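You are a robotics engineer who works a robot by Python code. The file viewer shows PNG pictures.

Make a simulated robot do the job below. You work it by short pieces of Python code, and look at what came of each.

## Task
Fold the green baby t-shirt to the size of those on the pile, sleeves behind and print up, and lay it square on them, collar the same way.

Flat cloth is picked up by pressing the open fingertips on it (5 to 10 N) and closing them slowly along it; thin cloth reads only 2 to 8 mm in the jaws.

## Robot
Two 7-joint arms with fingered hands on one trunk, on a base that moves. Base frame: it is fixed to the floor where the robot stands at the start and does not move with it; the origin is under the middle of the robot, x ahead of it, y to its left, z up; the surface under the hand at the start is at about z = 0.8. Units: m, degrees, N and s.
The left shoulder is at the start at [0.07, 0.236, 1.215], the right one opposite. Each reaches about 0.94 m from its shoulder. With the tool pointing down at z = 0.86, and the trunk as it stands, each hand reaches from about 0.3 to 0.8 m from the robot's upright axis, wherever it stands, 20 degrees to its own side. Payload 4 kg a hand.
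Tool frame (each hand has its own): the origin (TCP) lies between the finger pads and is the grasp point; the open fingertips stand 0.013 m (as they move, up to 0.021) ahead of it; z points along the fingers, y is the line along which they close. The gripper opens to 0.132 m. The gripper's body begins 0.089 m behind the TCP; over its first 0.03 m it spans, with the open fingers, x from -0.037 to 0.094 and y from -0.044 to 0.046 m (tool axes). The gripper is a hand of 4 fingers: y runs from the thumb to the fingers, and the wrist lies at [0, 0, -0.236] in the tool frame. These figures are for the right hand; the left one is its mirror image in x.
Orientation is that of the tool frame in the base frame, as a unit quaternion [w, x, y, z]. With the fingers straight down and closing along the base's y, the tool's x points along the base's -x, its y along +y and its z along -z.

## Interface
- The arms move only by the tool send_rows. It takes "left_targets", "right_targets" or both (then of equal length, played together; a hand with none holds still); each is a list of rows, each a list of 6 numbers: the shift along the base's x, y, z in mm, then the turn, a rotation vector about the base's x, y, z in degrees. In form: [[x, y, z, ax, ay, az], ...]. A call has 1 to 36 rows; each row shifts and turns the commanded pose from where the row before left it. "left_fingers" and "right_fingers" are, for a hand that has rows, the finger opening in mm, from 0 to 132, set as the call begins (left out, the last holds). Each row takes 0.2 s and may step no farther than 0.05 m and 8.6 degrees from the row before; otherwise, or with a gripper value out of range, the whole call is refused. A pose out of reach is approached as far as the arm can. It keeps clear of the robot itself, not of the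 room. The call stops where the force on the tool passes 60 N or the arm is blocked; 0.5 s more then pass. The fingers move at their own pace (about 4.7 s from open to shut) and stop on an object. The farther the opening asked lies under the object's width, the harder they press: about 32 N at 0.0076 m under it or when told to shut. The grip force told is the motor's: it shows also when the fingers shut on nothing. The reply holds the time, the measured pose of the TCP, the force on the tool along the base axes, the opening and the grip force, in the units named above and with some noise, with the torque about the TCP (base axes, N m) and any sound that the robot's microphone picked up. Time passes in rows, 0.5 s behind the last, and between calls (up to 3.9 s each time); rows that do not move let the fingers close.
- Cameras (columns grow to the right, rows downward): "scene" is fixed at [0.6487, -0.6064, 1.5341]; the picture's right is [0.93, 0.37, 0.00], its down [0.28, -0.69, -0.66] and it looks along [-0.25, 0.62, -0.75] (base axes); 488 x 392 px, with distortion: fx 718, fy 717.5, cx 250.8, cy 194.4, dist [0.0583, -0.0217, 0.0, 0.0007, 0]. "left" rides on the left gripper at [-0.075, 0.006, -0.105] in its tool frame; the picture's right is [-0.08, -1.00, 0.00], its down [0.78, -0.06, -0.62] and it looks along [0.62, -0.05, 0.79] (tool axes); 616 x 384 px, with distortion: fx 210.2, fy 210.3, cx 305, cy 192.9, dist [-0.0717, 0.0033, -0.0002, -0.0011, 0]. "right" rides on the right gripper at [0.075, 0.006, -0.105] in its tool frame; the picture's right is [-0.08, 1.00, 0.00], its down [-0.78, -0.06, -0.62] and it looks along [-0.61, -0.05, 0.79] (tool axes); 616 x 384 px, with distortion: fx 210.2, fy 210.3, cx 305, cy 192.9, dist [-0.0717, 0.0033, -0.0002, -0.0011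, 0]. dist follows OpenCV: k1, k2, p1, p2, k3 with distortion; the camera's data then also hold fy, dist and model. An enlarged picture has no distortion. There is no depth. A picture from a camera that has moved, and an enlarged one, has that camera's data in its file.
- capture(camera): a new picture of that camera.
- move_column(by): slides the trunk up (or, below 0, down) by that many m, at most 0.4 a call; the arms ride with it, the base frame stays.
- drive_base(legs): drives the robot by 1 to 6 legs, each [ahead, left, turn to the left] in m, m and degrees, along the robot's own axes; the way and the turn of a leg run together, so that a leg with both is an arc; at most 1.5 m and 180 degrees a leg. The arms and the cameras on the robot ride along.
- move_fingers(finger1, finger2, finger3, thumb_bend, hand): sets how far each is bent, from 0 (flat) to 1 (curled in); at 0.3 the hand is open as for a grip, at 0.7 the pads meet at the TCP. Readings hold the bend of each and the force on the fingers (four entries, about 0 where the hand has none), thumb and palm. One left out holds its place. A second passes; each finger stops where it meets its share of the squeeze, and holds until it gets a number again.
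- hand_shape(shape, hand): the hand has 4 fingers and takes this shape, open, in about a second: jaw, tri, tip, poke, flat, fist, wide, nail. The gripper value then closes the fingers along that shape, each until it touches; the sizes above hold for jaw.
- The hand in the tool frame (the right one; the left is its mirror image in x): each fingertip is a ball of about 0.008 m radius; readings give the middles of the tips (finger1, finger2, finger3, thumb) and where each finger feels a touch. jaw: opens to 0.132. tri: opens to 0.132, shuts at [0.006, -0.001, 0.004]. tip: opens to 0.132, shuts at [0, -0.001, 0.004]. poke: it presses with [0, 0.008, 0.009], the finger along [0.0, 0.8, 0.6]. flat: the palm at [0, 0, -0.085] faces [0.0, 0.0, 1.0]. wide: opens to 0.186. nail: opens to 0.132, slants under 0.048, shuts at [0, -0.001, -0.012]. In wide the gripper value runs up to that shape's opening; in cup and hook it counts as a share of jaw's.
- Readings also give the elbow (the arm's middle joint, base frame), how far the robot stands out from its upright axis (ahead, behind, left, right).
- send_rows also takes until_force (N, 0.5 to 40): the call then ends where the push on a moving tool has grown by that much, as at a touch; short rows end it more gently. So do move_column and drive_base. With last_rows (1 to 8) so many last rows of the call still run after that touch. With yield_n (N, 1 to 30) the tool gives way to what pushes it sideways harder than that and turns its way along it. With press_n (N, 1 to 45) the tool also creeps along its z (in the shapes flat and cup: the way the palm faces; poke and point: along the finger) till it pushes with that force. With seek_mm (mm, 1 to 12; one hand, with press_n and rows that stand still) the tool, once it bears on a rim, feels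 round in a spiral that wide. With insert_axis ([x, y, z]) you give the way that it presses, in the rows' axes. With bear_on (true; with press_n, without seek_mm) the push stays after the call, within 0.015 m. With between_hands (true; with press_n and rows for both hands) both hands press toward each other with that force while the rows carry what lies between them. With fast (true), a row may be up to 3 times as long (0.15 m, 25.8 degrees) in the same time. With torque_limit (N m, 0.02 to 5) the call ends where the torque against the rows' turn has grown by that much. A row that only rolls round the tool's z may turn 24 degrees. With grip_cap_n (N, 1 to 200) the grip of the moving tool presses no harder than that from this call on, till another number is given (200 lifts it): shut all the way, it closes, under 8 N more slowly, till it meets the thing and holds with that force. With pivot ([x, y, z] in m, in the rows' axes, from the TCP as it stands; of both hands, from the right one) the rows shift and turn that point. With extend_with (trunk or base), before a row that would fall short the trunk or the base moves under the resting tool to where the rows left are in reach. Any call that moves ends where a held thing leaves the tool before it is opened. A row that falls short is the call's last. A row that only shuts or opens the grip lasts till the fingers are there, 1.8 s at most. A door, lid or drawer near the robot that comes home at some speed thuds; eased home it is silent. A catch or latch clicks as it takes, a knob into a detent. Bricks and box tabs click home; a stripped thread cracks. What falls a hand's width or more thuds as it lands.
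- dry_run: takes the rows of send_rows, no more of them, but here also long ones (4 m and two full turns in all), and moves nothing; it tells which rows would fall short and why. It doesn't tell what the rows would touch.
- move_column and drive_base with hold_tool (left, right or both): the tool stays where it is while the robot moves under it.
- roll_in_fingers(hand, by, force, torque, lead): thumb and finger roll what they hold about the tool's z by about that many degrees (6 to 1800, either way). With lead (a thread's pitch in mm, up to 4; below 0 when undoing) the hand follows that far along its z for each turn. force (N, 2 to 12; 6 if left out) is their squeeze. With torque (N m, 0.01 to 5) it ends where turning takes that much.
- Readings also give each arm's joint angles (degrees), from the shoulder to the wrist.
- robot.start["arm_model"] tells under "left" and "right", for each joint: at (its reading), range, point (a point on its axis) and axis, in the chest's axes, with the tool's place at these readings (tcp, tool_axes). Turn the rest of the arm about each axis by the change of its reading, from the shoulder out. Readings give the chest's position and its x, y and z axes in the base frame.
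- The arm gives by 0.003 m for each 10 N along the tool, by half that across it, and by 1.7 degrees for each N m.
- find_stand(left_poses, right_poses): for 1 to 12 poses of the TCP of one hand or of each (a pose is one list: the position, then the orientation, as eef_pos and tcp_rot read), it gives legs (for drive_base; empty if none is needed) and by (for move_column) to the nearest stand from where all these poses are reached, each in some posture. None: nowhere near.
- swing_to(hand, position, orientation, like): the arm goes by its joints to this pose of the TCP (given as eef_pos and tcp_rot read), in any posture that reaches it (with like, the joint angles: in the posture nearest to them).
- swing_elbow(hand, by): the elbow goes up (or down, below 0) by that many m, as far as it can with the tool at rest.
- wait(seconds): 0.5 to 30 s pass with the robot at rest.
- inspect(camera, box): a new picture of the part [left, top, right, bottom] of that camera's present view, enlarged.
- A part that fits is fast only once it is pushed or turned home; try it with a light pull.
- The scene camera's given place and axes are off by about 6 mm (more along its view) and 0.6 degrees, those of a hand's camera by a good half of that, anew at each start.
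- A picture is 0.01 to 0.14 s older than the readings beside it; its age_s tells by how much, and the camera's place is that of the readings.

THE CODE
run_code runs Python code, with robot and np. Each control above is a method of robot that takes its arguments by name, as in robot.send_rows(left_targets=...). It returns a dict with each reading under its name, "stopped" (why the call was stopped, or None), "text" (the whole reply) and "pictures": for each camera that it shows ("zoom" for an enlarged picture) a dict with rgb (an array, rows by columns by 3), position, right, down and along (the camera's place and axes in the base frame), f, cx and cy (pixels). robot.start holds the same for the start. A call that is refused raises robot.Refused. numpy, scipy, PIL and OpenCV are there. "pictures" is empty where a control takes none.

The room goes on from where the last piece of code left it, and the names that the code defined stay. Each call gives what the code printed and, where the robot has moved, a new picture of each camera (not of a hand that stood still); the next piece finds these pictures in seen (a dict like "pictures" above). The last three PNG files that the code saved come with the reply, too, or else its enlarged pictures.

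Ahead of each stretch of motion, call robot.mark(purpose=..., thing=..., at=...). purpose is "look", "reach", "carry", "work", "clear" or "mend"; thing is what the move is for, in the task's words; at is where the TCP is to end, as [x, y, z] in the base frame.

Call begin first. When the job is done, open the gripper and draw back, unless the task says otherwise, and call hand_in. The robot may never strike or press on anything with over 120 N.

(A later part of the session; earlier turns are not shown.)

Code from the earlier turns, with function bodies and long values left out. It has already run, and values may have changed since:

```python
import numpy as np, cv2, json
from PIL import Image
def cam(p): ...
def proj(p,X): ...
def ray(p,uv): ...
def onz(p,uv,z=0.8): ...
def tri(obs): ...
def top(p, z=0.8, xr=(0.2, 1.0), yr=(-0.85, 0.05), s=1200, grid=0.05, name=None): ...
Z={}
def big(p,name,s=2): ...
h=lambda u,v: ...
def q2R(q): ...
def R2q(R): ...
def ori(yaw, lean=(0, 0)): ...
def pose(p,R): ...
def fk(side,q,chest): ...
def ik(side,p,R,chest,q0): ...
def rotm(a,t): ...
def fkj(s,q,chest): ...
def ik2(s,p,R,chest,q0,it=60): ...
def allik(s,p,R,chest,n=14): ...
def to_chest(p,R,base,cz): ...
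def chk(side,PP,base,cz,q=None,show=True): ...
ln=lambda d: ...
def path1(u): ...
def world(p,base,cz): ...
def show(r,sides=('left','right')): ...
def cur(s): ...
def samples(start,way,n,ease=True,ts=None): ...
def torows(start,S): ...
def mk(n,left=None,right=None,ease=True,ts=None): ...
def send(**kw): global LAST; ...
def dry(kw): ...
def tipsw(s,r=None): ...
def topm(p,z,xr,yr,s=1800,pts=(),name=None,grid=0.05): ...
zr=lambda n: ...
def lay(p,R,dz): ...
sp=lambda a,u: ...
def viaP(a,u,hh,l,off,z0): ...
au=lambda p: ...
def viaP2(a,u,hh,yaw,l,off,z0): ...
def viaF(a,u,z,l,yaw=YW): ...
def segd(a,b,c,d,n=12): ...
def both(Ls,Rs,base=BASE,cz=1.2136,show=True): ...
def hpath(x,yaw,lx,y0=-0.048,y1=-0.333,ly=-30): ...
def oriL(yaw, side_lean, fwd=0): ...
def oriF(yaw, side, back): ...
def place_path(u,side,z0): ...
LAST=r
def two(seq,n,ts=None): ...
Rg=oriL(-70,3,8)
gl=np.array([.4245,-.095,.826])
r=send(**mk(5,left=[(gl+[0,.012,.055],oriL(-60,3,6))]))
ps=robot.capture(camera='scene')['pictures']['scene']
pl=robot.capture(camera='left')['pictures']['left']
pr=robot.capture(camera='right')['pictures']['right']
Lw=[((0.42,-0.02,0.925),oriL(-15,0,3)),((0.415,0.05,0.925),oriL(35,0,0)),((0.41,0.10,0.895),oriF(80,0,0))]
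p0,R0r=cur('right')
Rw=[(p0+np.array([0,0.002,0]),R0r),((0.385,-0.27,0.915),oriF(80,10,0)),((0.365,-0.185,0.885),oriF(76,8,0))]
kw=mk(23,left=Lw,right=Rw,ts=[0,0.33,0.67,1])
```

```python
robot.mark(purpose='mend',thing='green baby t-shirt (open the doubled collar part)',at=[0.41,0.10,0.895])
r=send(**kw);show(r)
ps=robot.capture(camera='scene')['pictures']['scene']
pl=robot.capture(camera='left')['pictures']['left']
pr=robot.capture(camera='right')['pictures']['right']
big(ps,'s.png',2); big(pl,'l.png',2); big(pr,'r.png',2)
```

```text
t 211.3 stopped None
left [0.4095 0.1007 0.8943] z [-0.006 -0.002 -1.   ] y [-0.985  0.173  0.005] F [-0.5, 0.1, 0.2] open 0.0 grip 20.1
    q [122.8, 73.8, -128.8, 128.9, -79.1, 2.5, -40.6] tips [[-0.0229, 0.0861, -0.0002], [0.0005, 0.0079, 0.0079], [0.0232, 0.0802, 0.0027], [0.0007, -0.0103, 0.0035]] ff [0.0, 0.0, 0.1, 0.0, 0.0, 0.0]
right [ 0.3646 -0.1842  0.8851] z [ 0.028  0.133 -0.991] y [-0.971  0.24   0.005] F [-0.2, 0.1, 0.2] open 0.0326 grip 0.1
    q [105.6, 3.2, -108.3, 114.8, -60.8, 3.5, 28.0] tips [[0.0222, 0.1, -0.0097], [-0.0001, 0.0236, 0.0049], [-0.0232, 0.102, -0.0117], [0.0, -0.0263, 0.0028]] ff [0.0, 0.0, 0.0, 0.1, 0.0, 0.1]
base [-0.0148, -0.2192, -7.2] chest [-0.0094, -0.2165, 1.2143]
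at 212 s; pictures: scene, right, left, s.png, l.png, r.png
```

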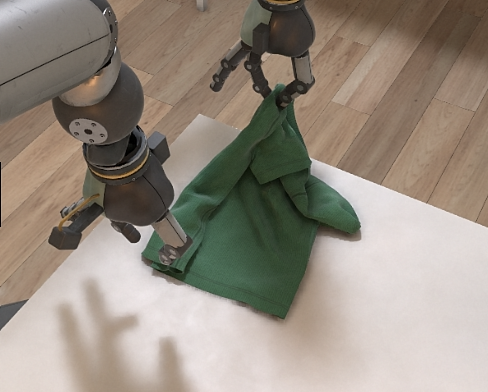

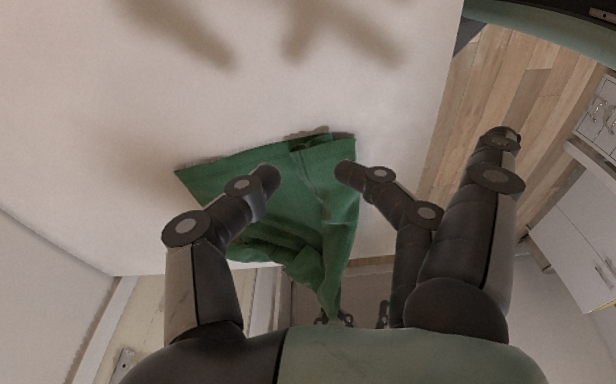

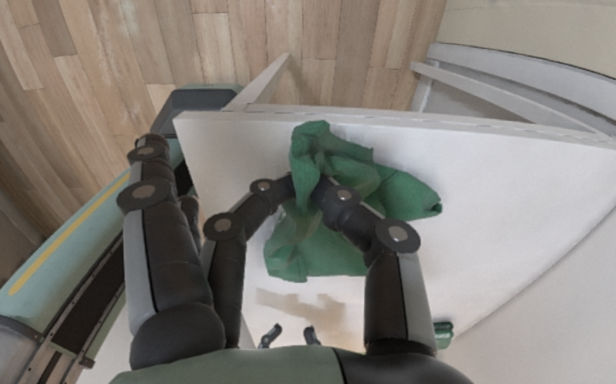

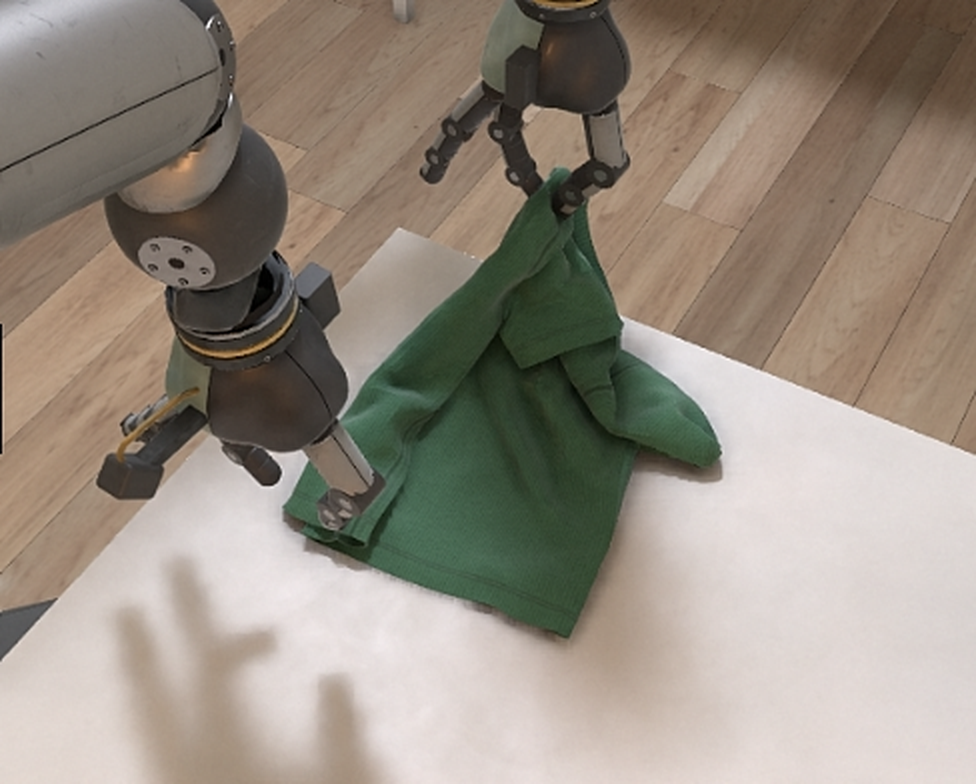

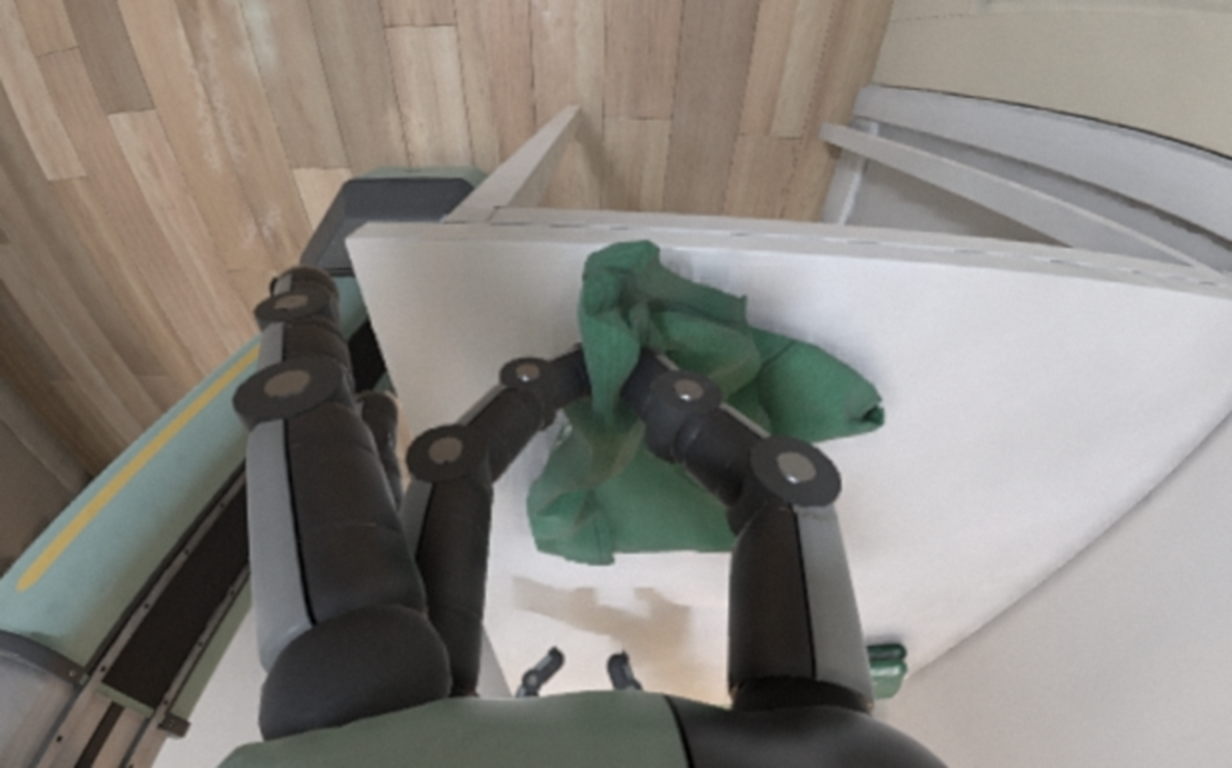

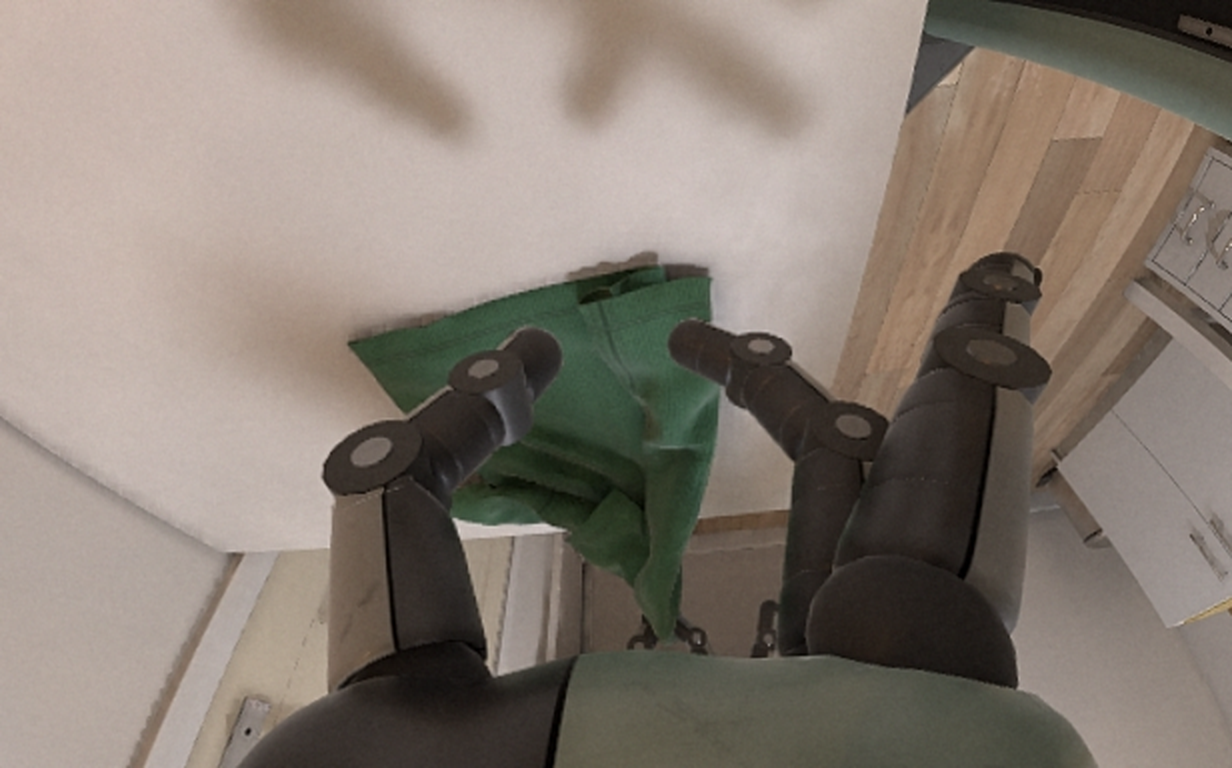

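```python
z1=robot.inspect(camera='right',box=[270,110,380,200])['pictures']['zoom']
z2=robot.inspect(camera='scene',box=[125,205,225,295])['pictures']['zoom']
Image.fromarray(z1['rgb']).save('a.png');Image.fromarray(z2['rgb']).save('b.png')
print(z1['rgb'].shape,z2['rgb'].shape)
topm(pr,0.803,(0.30,0.60),(-0.24,0.06),s=2800,name='c.png',grid=0.05)
```

```text
(385, 616, 3) (392, 488, 3)
at 212 s; pictures: a.png, b.png, c.png
```

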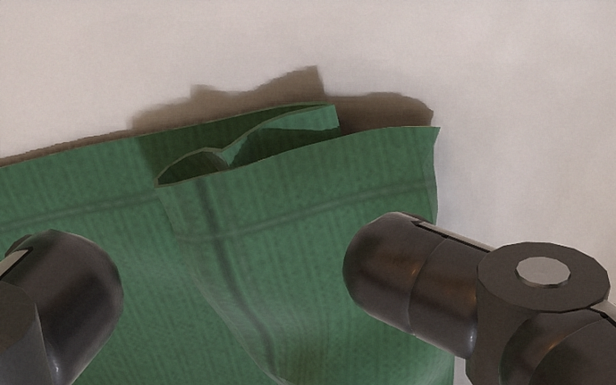

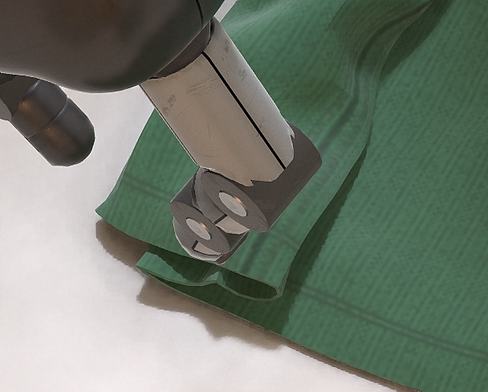

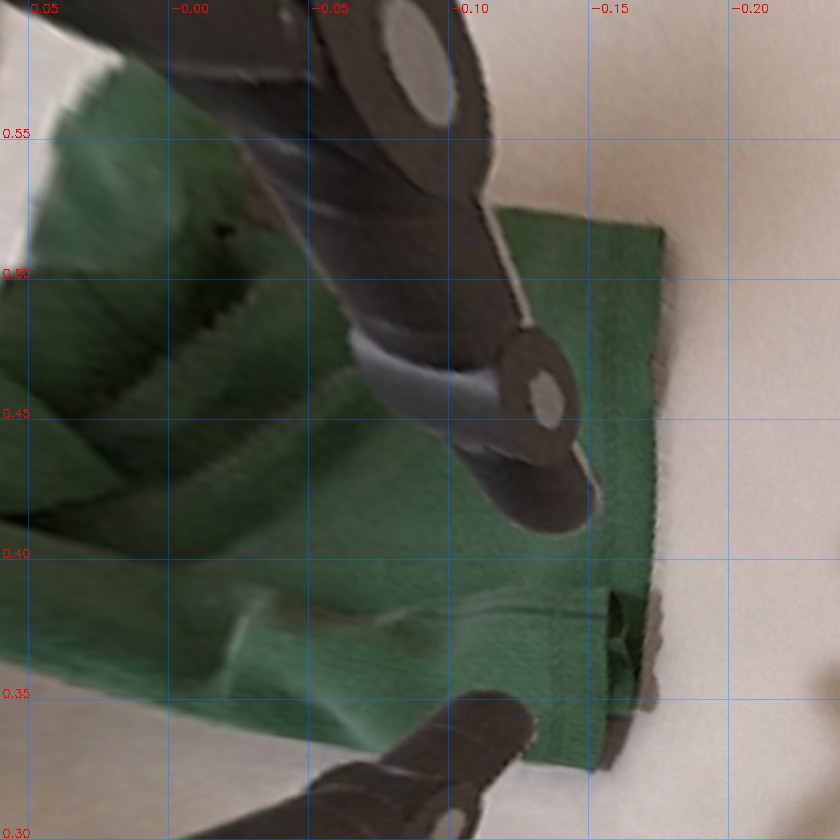

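```python
Rp=oriF(80,4,0)
robot.mark(purpose='reach',thing='green baby t-shirt (hem corner on the fold)',at=[0.341,-0.141,0.812])
r=send(**mk(7,right=[((0.344,-0.148,0.85),oriF(79,5,0)),((0.341,-0.141,0.821),Rp)]),right_fingers=36)
r=send(right_targets=zr(7),press_n=7,insert_axis=[0,0,-1]);show(r,('right',))
print(tipsw('right').round(3))
z1=robot.inspect(camera='right',box=[230,110,400,240])['pictures']['zoom']
z2=robot.inspect(camera='scene',box=[115,205,225,295])['pictures']['zoom']
Image.fromarray(z1['rgb']).save('a.png');Image.fromarray(z2['rgb']).save('b.png')
```

```text
t 215.1 stopped None
right [ 0.3416 -0.1412  0.8131] z [ 0.02   0.064 -0.998] y [-0.985  0.172 -0.008] F [0.0, -0.4, 8.5] open 0.0362 grip 0.0
    q [98.3, -10.0, -113.6, 105.0, -60.6, -0.6, 26.6] tips [[0.0222, 0.1, -0.0097], [0.0002, 0.0261, 0.0047], [-0.0232, 0.102, -0.0117], [0.0002, -0.0272, 0.0031]] ff [0.0, 0.1, 0.0, 0.0, 0.0, 0.0]
base [-0.0148, -0.2192, -7.2] chest [-0.0099, -0.2165, 1.2143]
[[ 0.239 -0.146  0.82 ]
 [ 0.316 -0.137  0.808]
 [ 0.245 -0.102  0.825]
 [ 0.368 -0.146  0.81 ]]
at 215 s; pictures: scene, right, a.png, b.png
```

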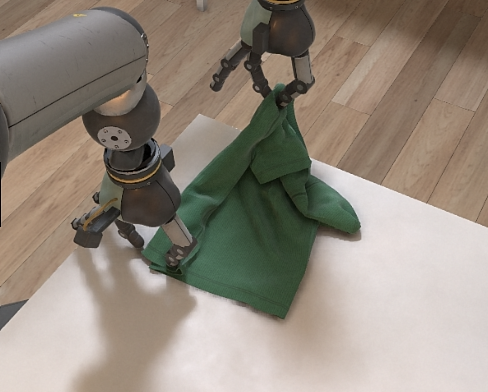

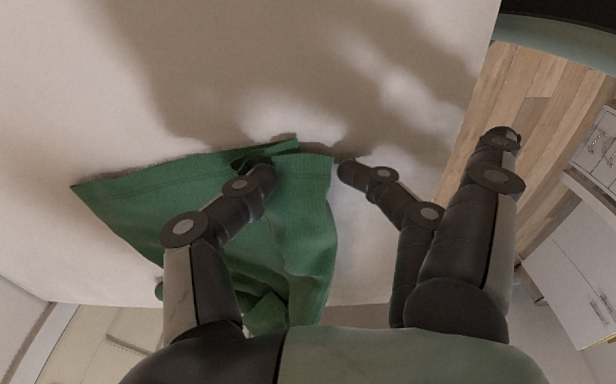

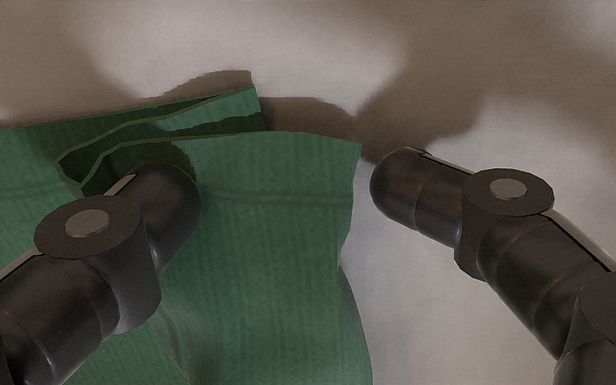

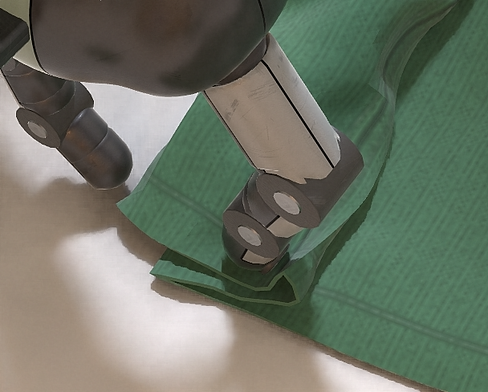

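```python
Rp=oriF(82,4,0)
r=send(**mk(4,right=[((0.342,-0.139,0.827),Rp),((0.343,-0.130,0.827),Rp),((0.343,-0.129,0.819),Rp)],ease=False))
r=send(right_targets=zr(5),press_n=7,insert_axis=[0,0,-1])
robot.mark(purpose='work',thing='green baby t-shirt (pinch hem corner)',at=[0.343,-0.129,0.812])
r=send(right_targets=zr(8),right_fingers=0,press_n=7,insert_axis=[0,0,-1],grip_cap_n=20);show(r,('right',))
z1=robot.inspect(camera='right',box=[230,110,400,240])['pictures']['zoom']
z2=robot.inspect(camera='scene',box=[115,195,225,285])['pictures']['zoom']
Image.fromarray(z1['rgb']).save('a.png');Image.fromarray(z2['rgb']).save('b.png')
```

```text
t 222.1 stopped None
right [ 0.3433 -0.129   0.8136] z [ 0.005  0.07  -0.998] y [-0.99   0.141  0.005] F [0.9, 0.6, 6.5] open 0.0014 grip 19.7
    q [98.0, -11.2, -113.1, 102.5, -60.4, 1.0, 23.8] tips [[0.0228, 0.0807, 0.0031], [-0.0003, 0.0048, 0.0048], [-0.0227, 0.0774, 0.004], [-0.0001, -0.0125, 0.0029]] ff [0.0, 0.1, 0.0, 0.1, 0.1, 0.0]
base [-0.0148, -0.2192, -7.2] chest [-0.0097, -0.2163, 1.2143]
at 222 s; pictures: scene, right, a.png, b.png
```

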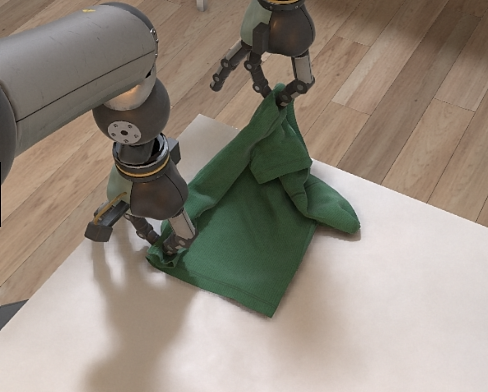

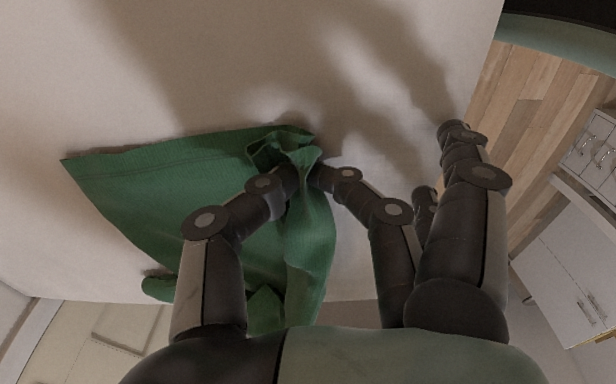

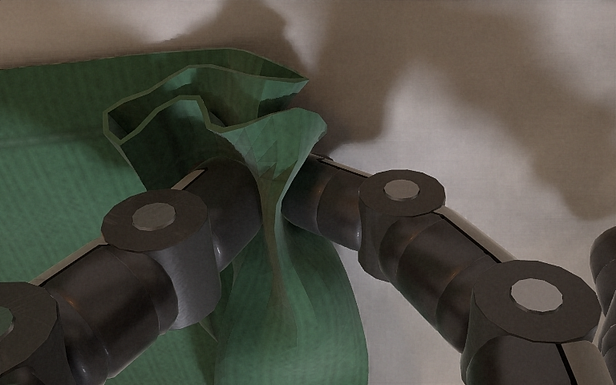

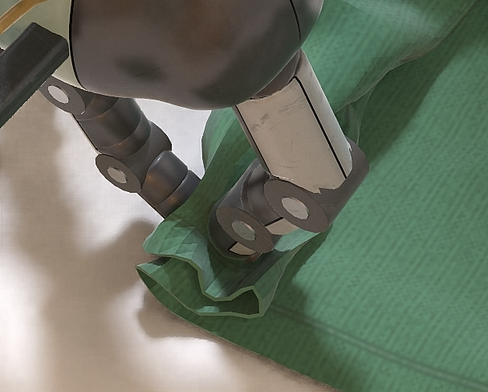

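```python
robot.mark(purpose='work',thing='green baby t-shirt (lift by the fold line)',at=[0.35,-0.15,0.86])
p,R=cur('right')
r=send(**mk(5,right=[((0.347,-0.14,0.858),R)]));show(r,('right',))
z1=robot.inspect(camera='right',box=[220,100,400,240])['pictures']['zoom']
z2=robot.inspect(camera='scene',box=[105,175,235,295])['pictures']['zoom']
Image.fromarray(z1['rgb']).save('a.png');Image.fromarray(z2['rgb']).save('b.png')
```

```text
t 223.5 stopped None
right [ 0.3458 -0.1408  0.8553] z [ 0.003  0.069 -0.998] y [-0.99   0.141  0.006] F [-0.1, 0.2, 0.2] open 0.0012 grip 19.8
    q [102.1, -7.7, -108.9, 106.7, -63.2, 4.3, 25.0] tips [[0.0231, 0.0779, 0.0036], [0.0001, 0.0051, 0.0058], [-0.0227, 0.0774, 0.004], [-0.0001, -0.0125, 0.0029]] ff [0.1, 0.1, 0.0, 0.0, 0.1, 0.1]
base [-0.0148, -0.2192, -7.2] chest [-0.0094, -0.2165, 1.2143]
at 224 s; pictures: scene, right, a.png, b.png
```

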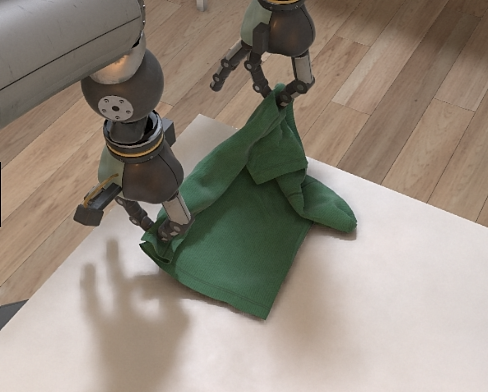

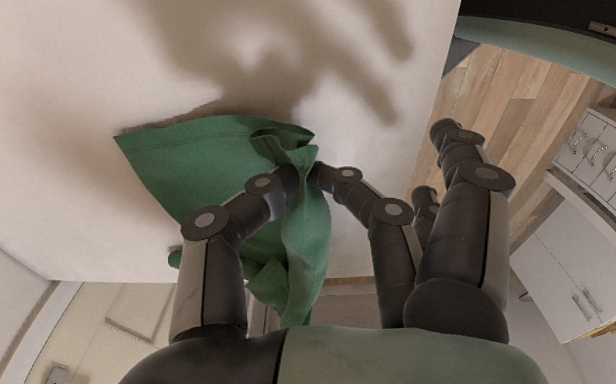

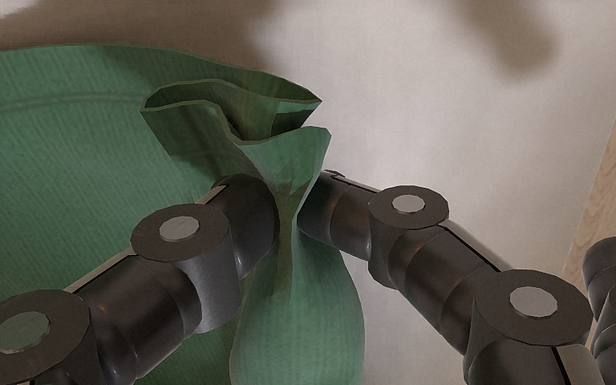

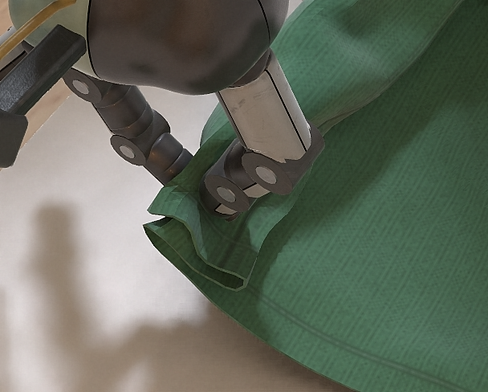

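```python
Lw=[((0.455,0.075,1.00),oriF(81,0,6)),((0.53,0.03,1.09),oriF(82,0,14)),((0.60,-0.005,1.125),oriF(82,0,20))]
Rw=[((0.405,-0.19,0.99),oriF(81,2,6)),((0.488,-0.24,1.09),oriF(82,0,14)),((0.562,-0.277,1.125),oriF(82,0,20))]
for a,b in zip(Lw,Rw): print(np.linalg.norm(np.array(a[0])-np.array(b[0])))
both([(np.array(a),b) for a,b in Lw],[(np.array(a),b) for a,b in Rw],base=LAST['robot x, y, heading'])
kw=mk(16,left=Lw,right=Rw,ts=[0,0.4,0.75,1])
dry(kw)
```

```text
0.2698610753702727
0.2732471408816568
0.2746415846152946
  L [ 144.   66. -135.  127.  -79.   14.  -36.] 0.0 5  R [ 123.   -1. -106.  109.  -64.   19.   23.] 0.0 20 dist [0.277 0.276 0.274]
  L [ 149.   52. -134.  117.  -73.   21.  -34.] 0.0 11  R [ 136.    3. -112.  101.  -64.   28.    9.] 0.0 20 dist [0.263 0.263 0.273]
  L [ 145.   44. -131.  105.  -69.   20.  -34.] 0.0 15  R [ 137.    3. -118.   91.  -63.   27.   -2.] 0.0 21 dist [0.259 0.259 0.275]
every row is in reach
left fingertips at the last pose, as now bent (base frame): [[0.523, 0.029, 1.096], [0.595, -0.004, 1.116], [0.524, -0.018, 1.095], [0.611, -0.007, 1.125]]
right fingertips at the last pose, as now bent (base frame): [[0.487, -0.289, 1.095], [0.559, -0.276, 1.117], [0.494, -0.244, 1.094], [0.575, -0.278, 1.126]]
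at 224 s; pictures: scene
```

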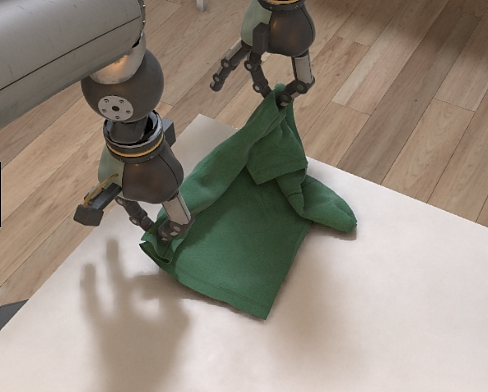

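```python
robot.mark(purpose='mend',thing='green baby t-shirt (hang it out by the fold line)',at=[0.60,-0.005,1.125])
r=send(**kw);show(r)
ps=robot.capture(camera='scene')['pictures']['scene']
pl=robot.capture(camera='left')['pictures']['left']
pr=robot.capture(camera='right')['pictures']['right']
big(ps,'s.png',2); big(pl,'l.png',2); big(pr,'r.png',2)
```

```text
t 227.3 stopped None
left [ 0.6004 -0.005   1.1252] z [ 0.335 -0.045 -0.941] y [-0.933  0.127 -0.338] F [-0.8, -0.8, -0.5] open 0.0 grip 19.8
    q [140.9, 45.8, -123.8, 105.3, -74.0, 17.6, -35.0] tips [[-0.0229, 0.0861, -0.0002], [0.0005, 0.0079, 0.0079], [0.0232, 0.0802, 0.0027], [0.0007, -0.0103, 0.0035]] ff [0.0, 0.1, 0.0, 0.0, 0.1, 0.0]
right [ 0.5626 -0.2763  1.1244] z [ 0.342 -0.047 -0.939] y [-0.93   0.128 -0.345] F [-0.1, 0.5, 0.1] open 0.0012 grip 20.2
    q [134.9, 5.4, -113.6, 91.9, -68.3, 23.8, -3.3] tips [[0.0231, 0.0779, 0.0036], [-0.0005, 0.0051, 0.0053], [-0.0227, 0.0774, 0.004], [-0.0001, -0.0125, 0.0029]] ff [0.2, 0.1, 0.1, 0.1, 0.1, 0.0]
base [-0.0148, -0.2192, -7.2] chest [-0.0086, -0.2177, 1.2145]
at 229 s; pictures: scene, right, left, s.png, l.png, r.png
```

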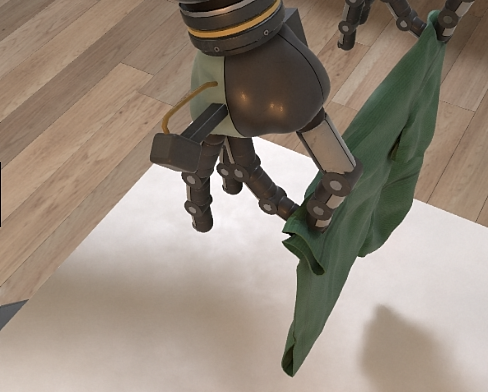

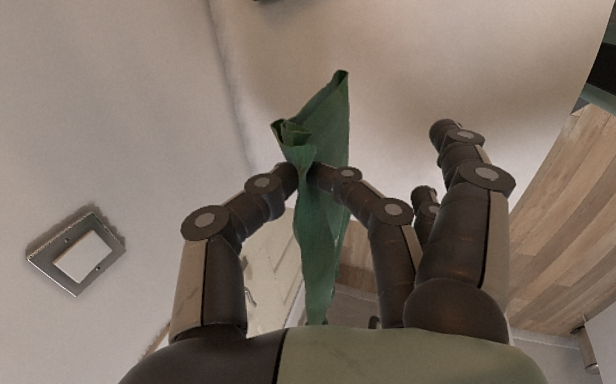

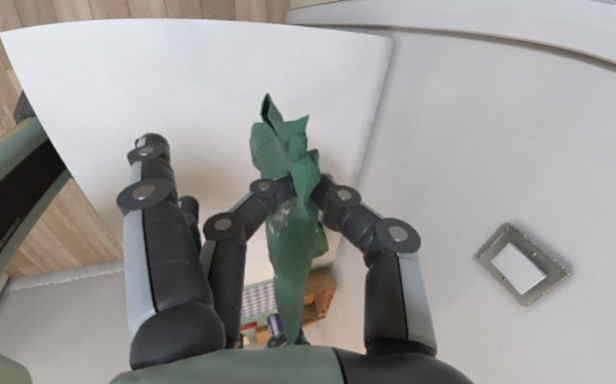

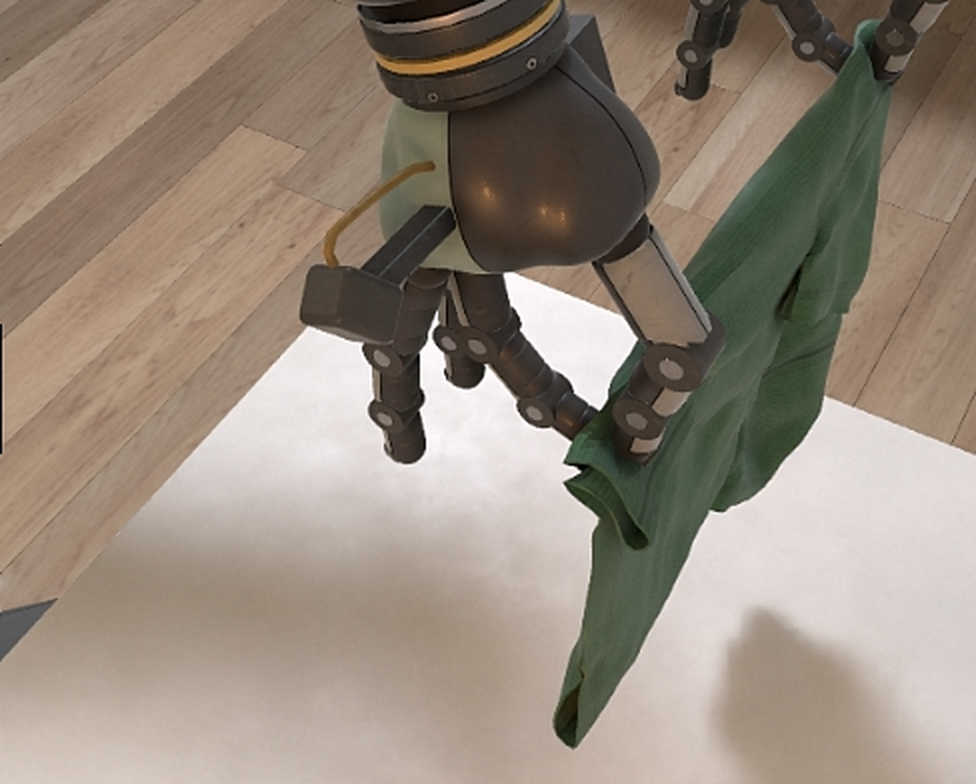

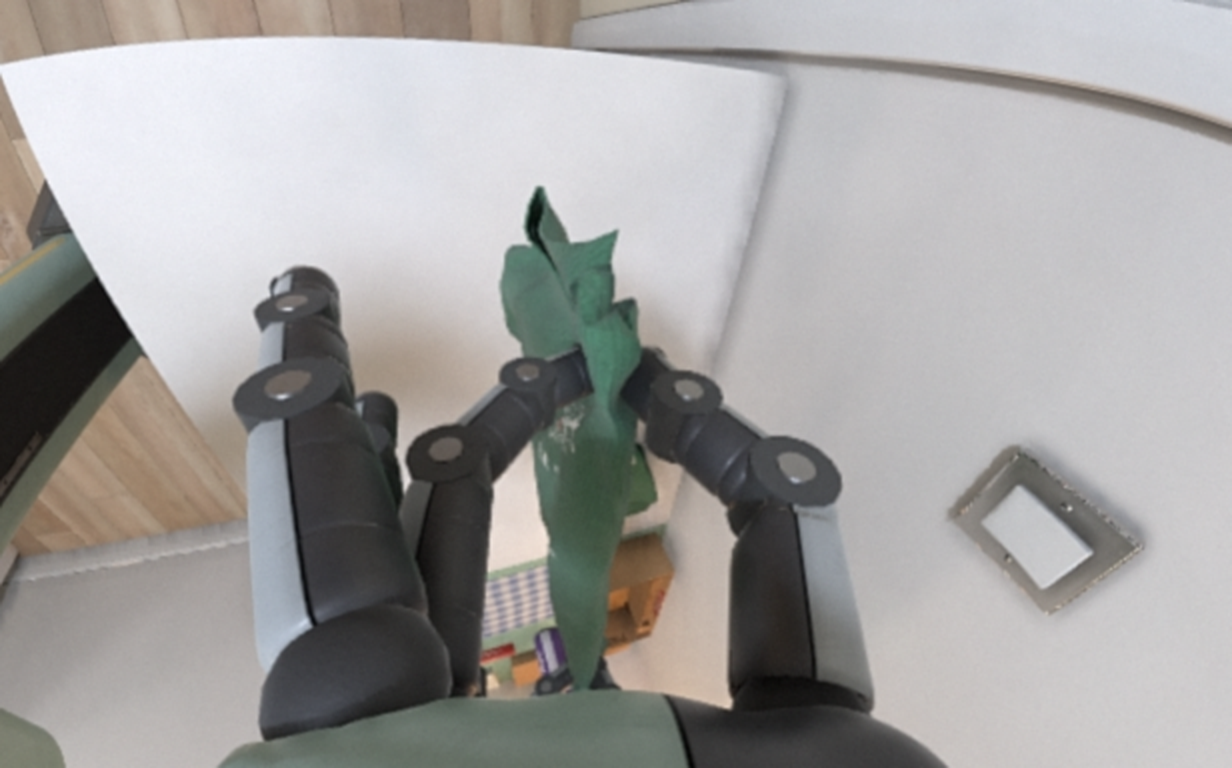

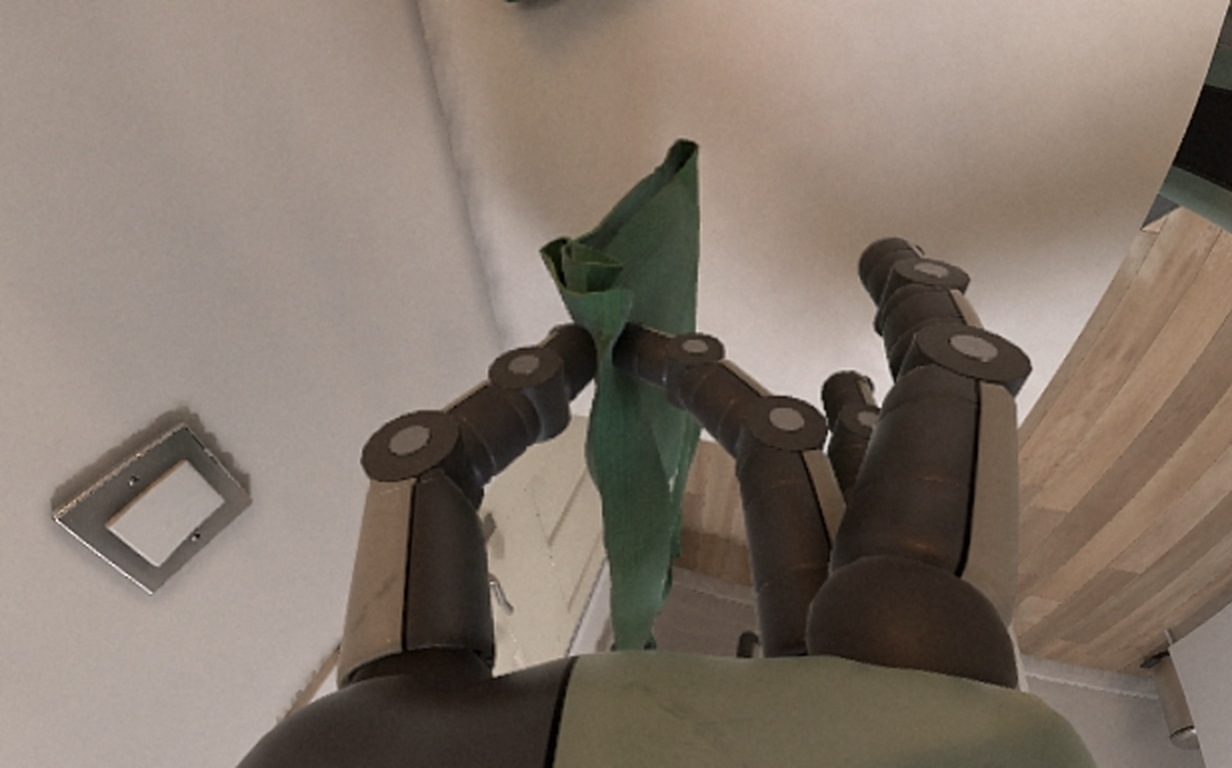

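```python
z1=robot.inspect(camera='left',box=[230,80,370,200])['pictures']['zoom']
z2=robot.inspect(camera='scene',box=[290,0,470,280])['pictures']['zoom']
z3=robot.inspect(camera='right',box=[240,150,400,340])['pictures']['zoom']
Image.fromarray(z1['rgb']).save('a.png');big(z2,'b.png',2);Image.fromarray(z3['rgb']).save('c.png')
print('hem far corner',tri([(ps,[h(570,745)]),(pr,[h(687,141)])]))
print('cuff top?',tri([(ps,[h(715,512)]),(pl,[h(540,187)])]))
```

```text
hem far corner (array([ 0.5662, -0.3184,  0.967 ]), [0.0016, 0.0016])
cuff top? (array([ 0.6074, -0.0423,  0.8084]), [0.038, 0.038])
at 229 s; pictures: a.png, b.png, c.png
```

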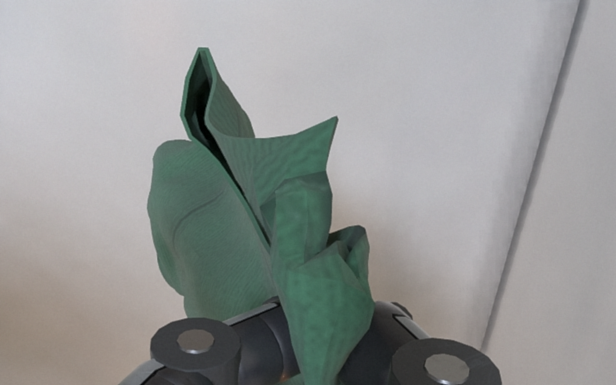

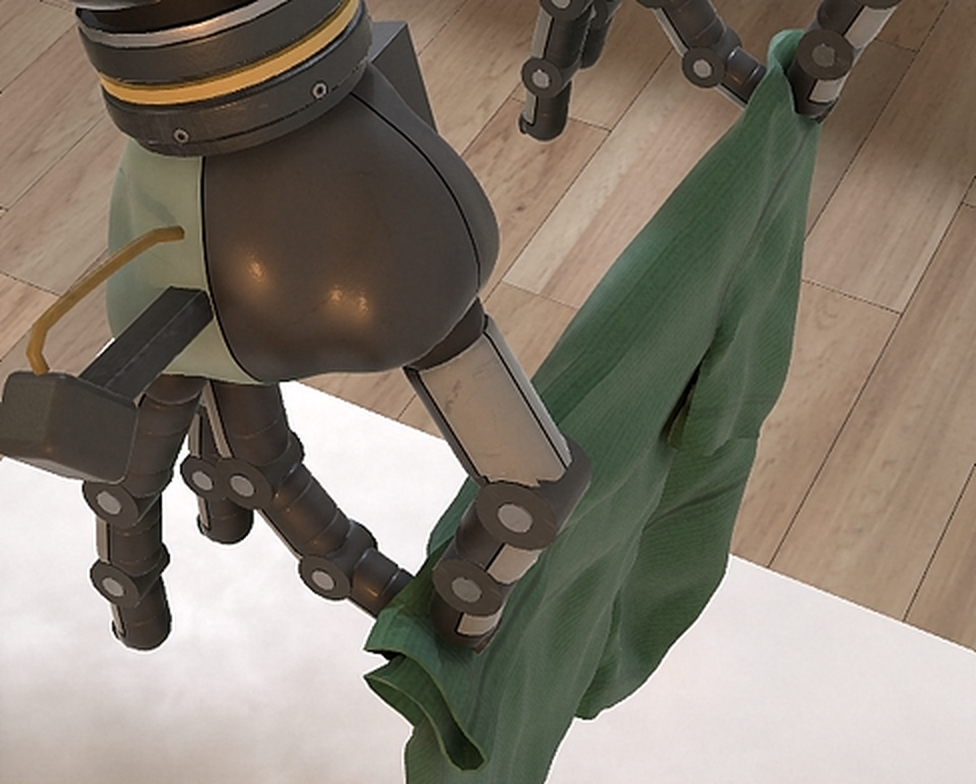

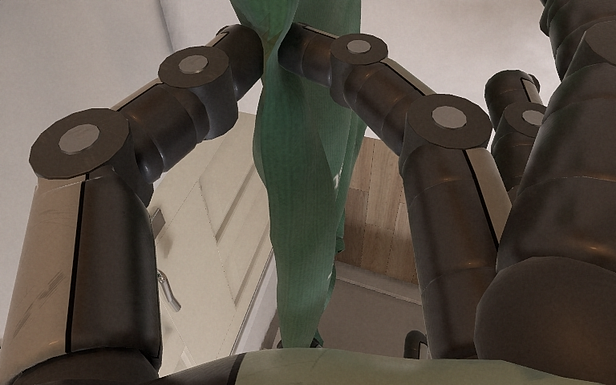

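```python
th=np.radians(-7.5);A=np.array([np.cos(th),np.sin(th)]);U=np.array([-np.sin(th),np.cos(th)]);a3=np.r_[A,0];u3=np.r_[U,0]
Le=np.array([0.42,-0.035,0.0]);D=0.282
def LR(a,z,lean,dz=-0.005):
    l=Le+a3*a+[0,0,z];return (l,oriF(82.5,0,lean)),(l-u3*D+[0,0,dz],oriF(82.5,0,lean))
W=[LR(0.26,1.125,22,0),LR(0.305,1.10,22,-0.002)]
kw1=mk(7,left=[w[0] for w in W],right=[w[1] for w in W]);dry(kw1)
W2=[LR(0.23,1.03,20),LR(0.15,0.96,15),LR(0.07,0.89,9),LR(0.0,0.838,4)]
both([w[0] for w in W+W2],[w[1] for w in W+W2],base=LAST['robot x, y, heading'])
kw={}
for i,s in enumerate(('left','right')):
    S=samples(cur(s),[w[i] for w in W],7)+[W[-1][i]]*2+samples(W[-1][i],[w[i] for w in W2],22)
    kw[s+'_targets']=torows(cur(s),S)
dry(kw)
```

```text
every row is in reach
left fingertips at the last pose, as now bent (base frame): [[0.646, -0.042, 1.068], [0.717, -0.074, 1.091], [0.647, -0.088, 1.067], [0.733, -0.076, 1.1]]
right fingertips at the last pose, as now bent (base frame): [[0.611, -0.368, 1.066], [0.682, -0.354, 1.092], [0.618, -0.322, 1.065], [0.698, -0.356, 1.1]]
  L [ 135.   30. -128.   88.  -65.   21.  -35.] 0.0 19  R [ 131.    7. -122.   79.  -64.   25.  -18.] 0.0 20 dist [0.256 0.256 0.28 ]
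  L [ 128.   26. -127.   77.  -64.   20.  -40.] 0.0 20  R [ 126.    2. -126.   68.  -61.   26.  -22.] 0.0 21 dist [0.252 0.252 0.278]
  L [ 127.   36. -126.   98.  -63.   10.  -30.] 0.0 21  R [ 124.   10. -122.   90.  -61.   14.  -10.] 0.0 23 dist [0.272 0.272 0.282]
  L [ 124.   42. -127.  113.  -63.    4.  -23.] 0.0 20  R [ 120.   13. -121.  104.  -60.    8.   -1.] 0.0 24 dist [0.28  0.28  0.282]
  L [ 116.   46. -127.  123.  -63.   -3.  -18.] 0.0 20  R [ 113.   13. -122.  113.  -59.    2.    7.] 0.0 25 dist [0.284 0.282 0.282]
  L [ 108.   49. -126.  129.  -64.   -9.  -15.] 0.0 15  R [ 107.   11. -123.  119.  -57.   -2.   14.] 0.0 24 dist [0.284 0.282 0.282]
every row is in reach
left fingertips at the last pose, as now bent (base frame): [[0.338, -0.001, 0.832], [0.412, -0.034, 0.83], [0.338, -0.048, 0.829], [0.43, -0.037, 0.835]]
right fingertips at the last pose, as now bent (base frame): [[0.302, -0.328, 0.825], [0.378, -0.314, 0.828], [0.308, -0.282, 0.824], [0.395, -0.317, 0.831]]
at 229 s; pictures: scene
```

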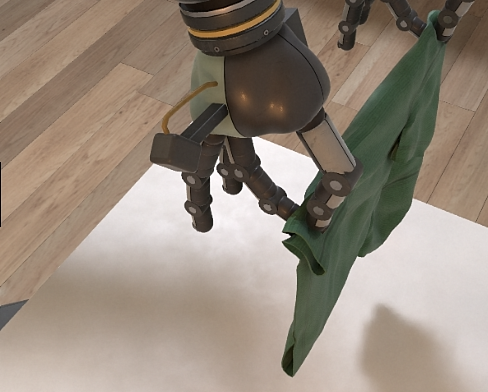

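```python
robot.mark(purpose='mend',thing='green baby t-shirt (lay it down flat, first side folded)',at=[0.42,-0.035,0.838])
r=send(**kw);show(r)
ps=robot.capture(camera='scene')['pictures']['scene']
pl=robot.capture(camera='left')['pictures']['left']
pr=robot.capture(camera='right')['pictures']['right']
big(ps,'s.png',2); big(pl,'l.png',2); big(pr,'r.png',2)
```

```text
t 235.8 stopped None
left [ 0.4194 -0.0356  0.8375] z [ 0.076 -0.008 -0.997] y [-0.988  0.132 -0.076] F [-0.4, -1.4, 0.0] open 0.0 grip 19.8
    q [107.1, 48.7, -125.2, 130.0, -64.8, -9.7, -14.1] tips [[-0.0229, 0.0861, -0.0002], [0.0005, 0.0079, 0.0079], [0.0232, 0.0802, 0.0027], [0.0007, -0.0103, 0.0035]] ff [0.1, 0.0, 0.1, 0.0, 0.0, 0.0]
right [ 0.3823 -0.3153  0.8337] z [ 0.072 -0.006 -0.997] y [-0.989  0.13  -0.072] F [0.1, 1.6, 0.4] open 0.0012 grip 20.0
    q [108.0, 12.1, -123.5, 120.7, -56.9, -3.0, 14.2] tips [[0.0231, 0.0779, 0.0036], [-0.0005, 0.0051, 0.0053], [-0.0227, 0.0774, 0.004], [-0.0001, -0.0125, 0.0029]] ff [0.0, 0.1, 0.0, 0.1, 0.0, 0.1]
base [-0.0148, -0.2192, -7.2] chest [-0.0089, -0.2178, 1.2148]
at 236 s; pictures: scene, right, left, s.png, l.png, r.png
```

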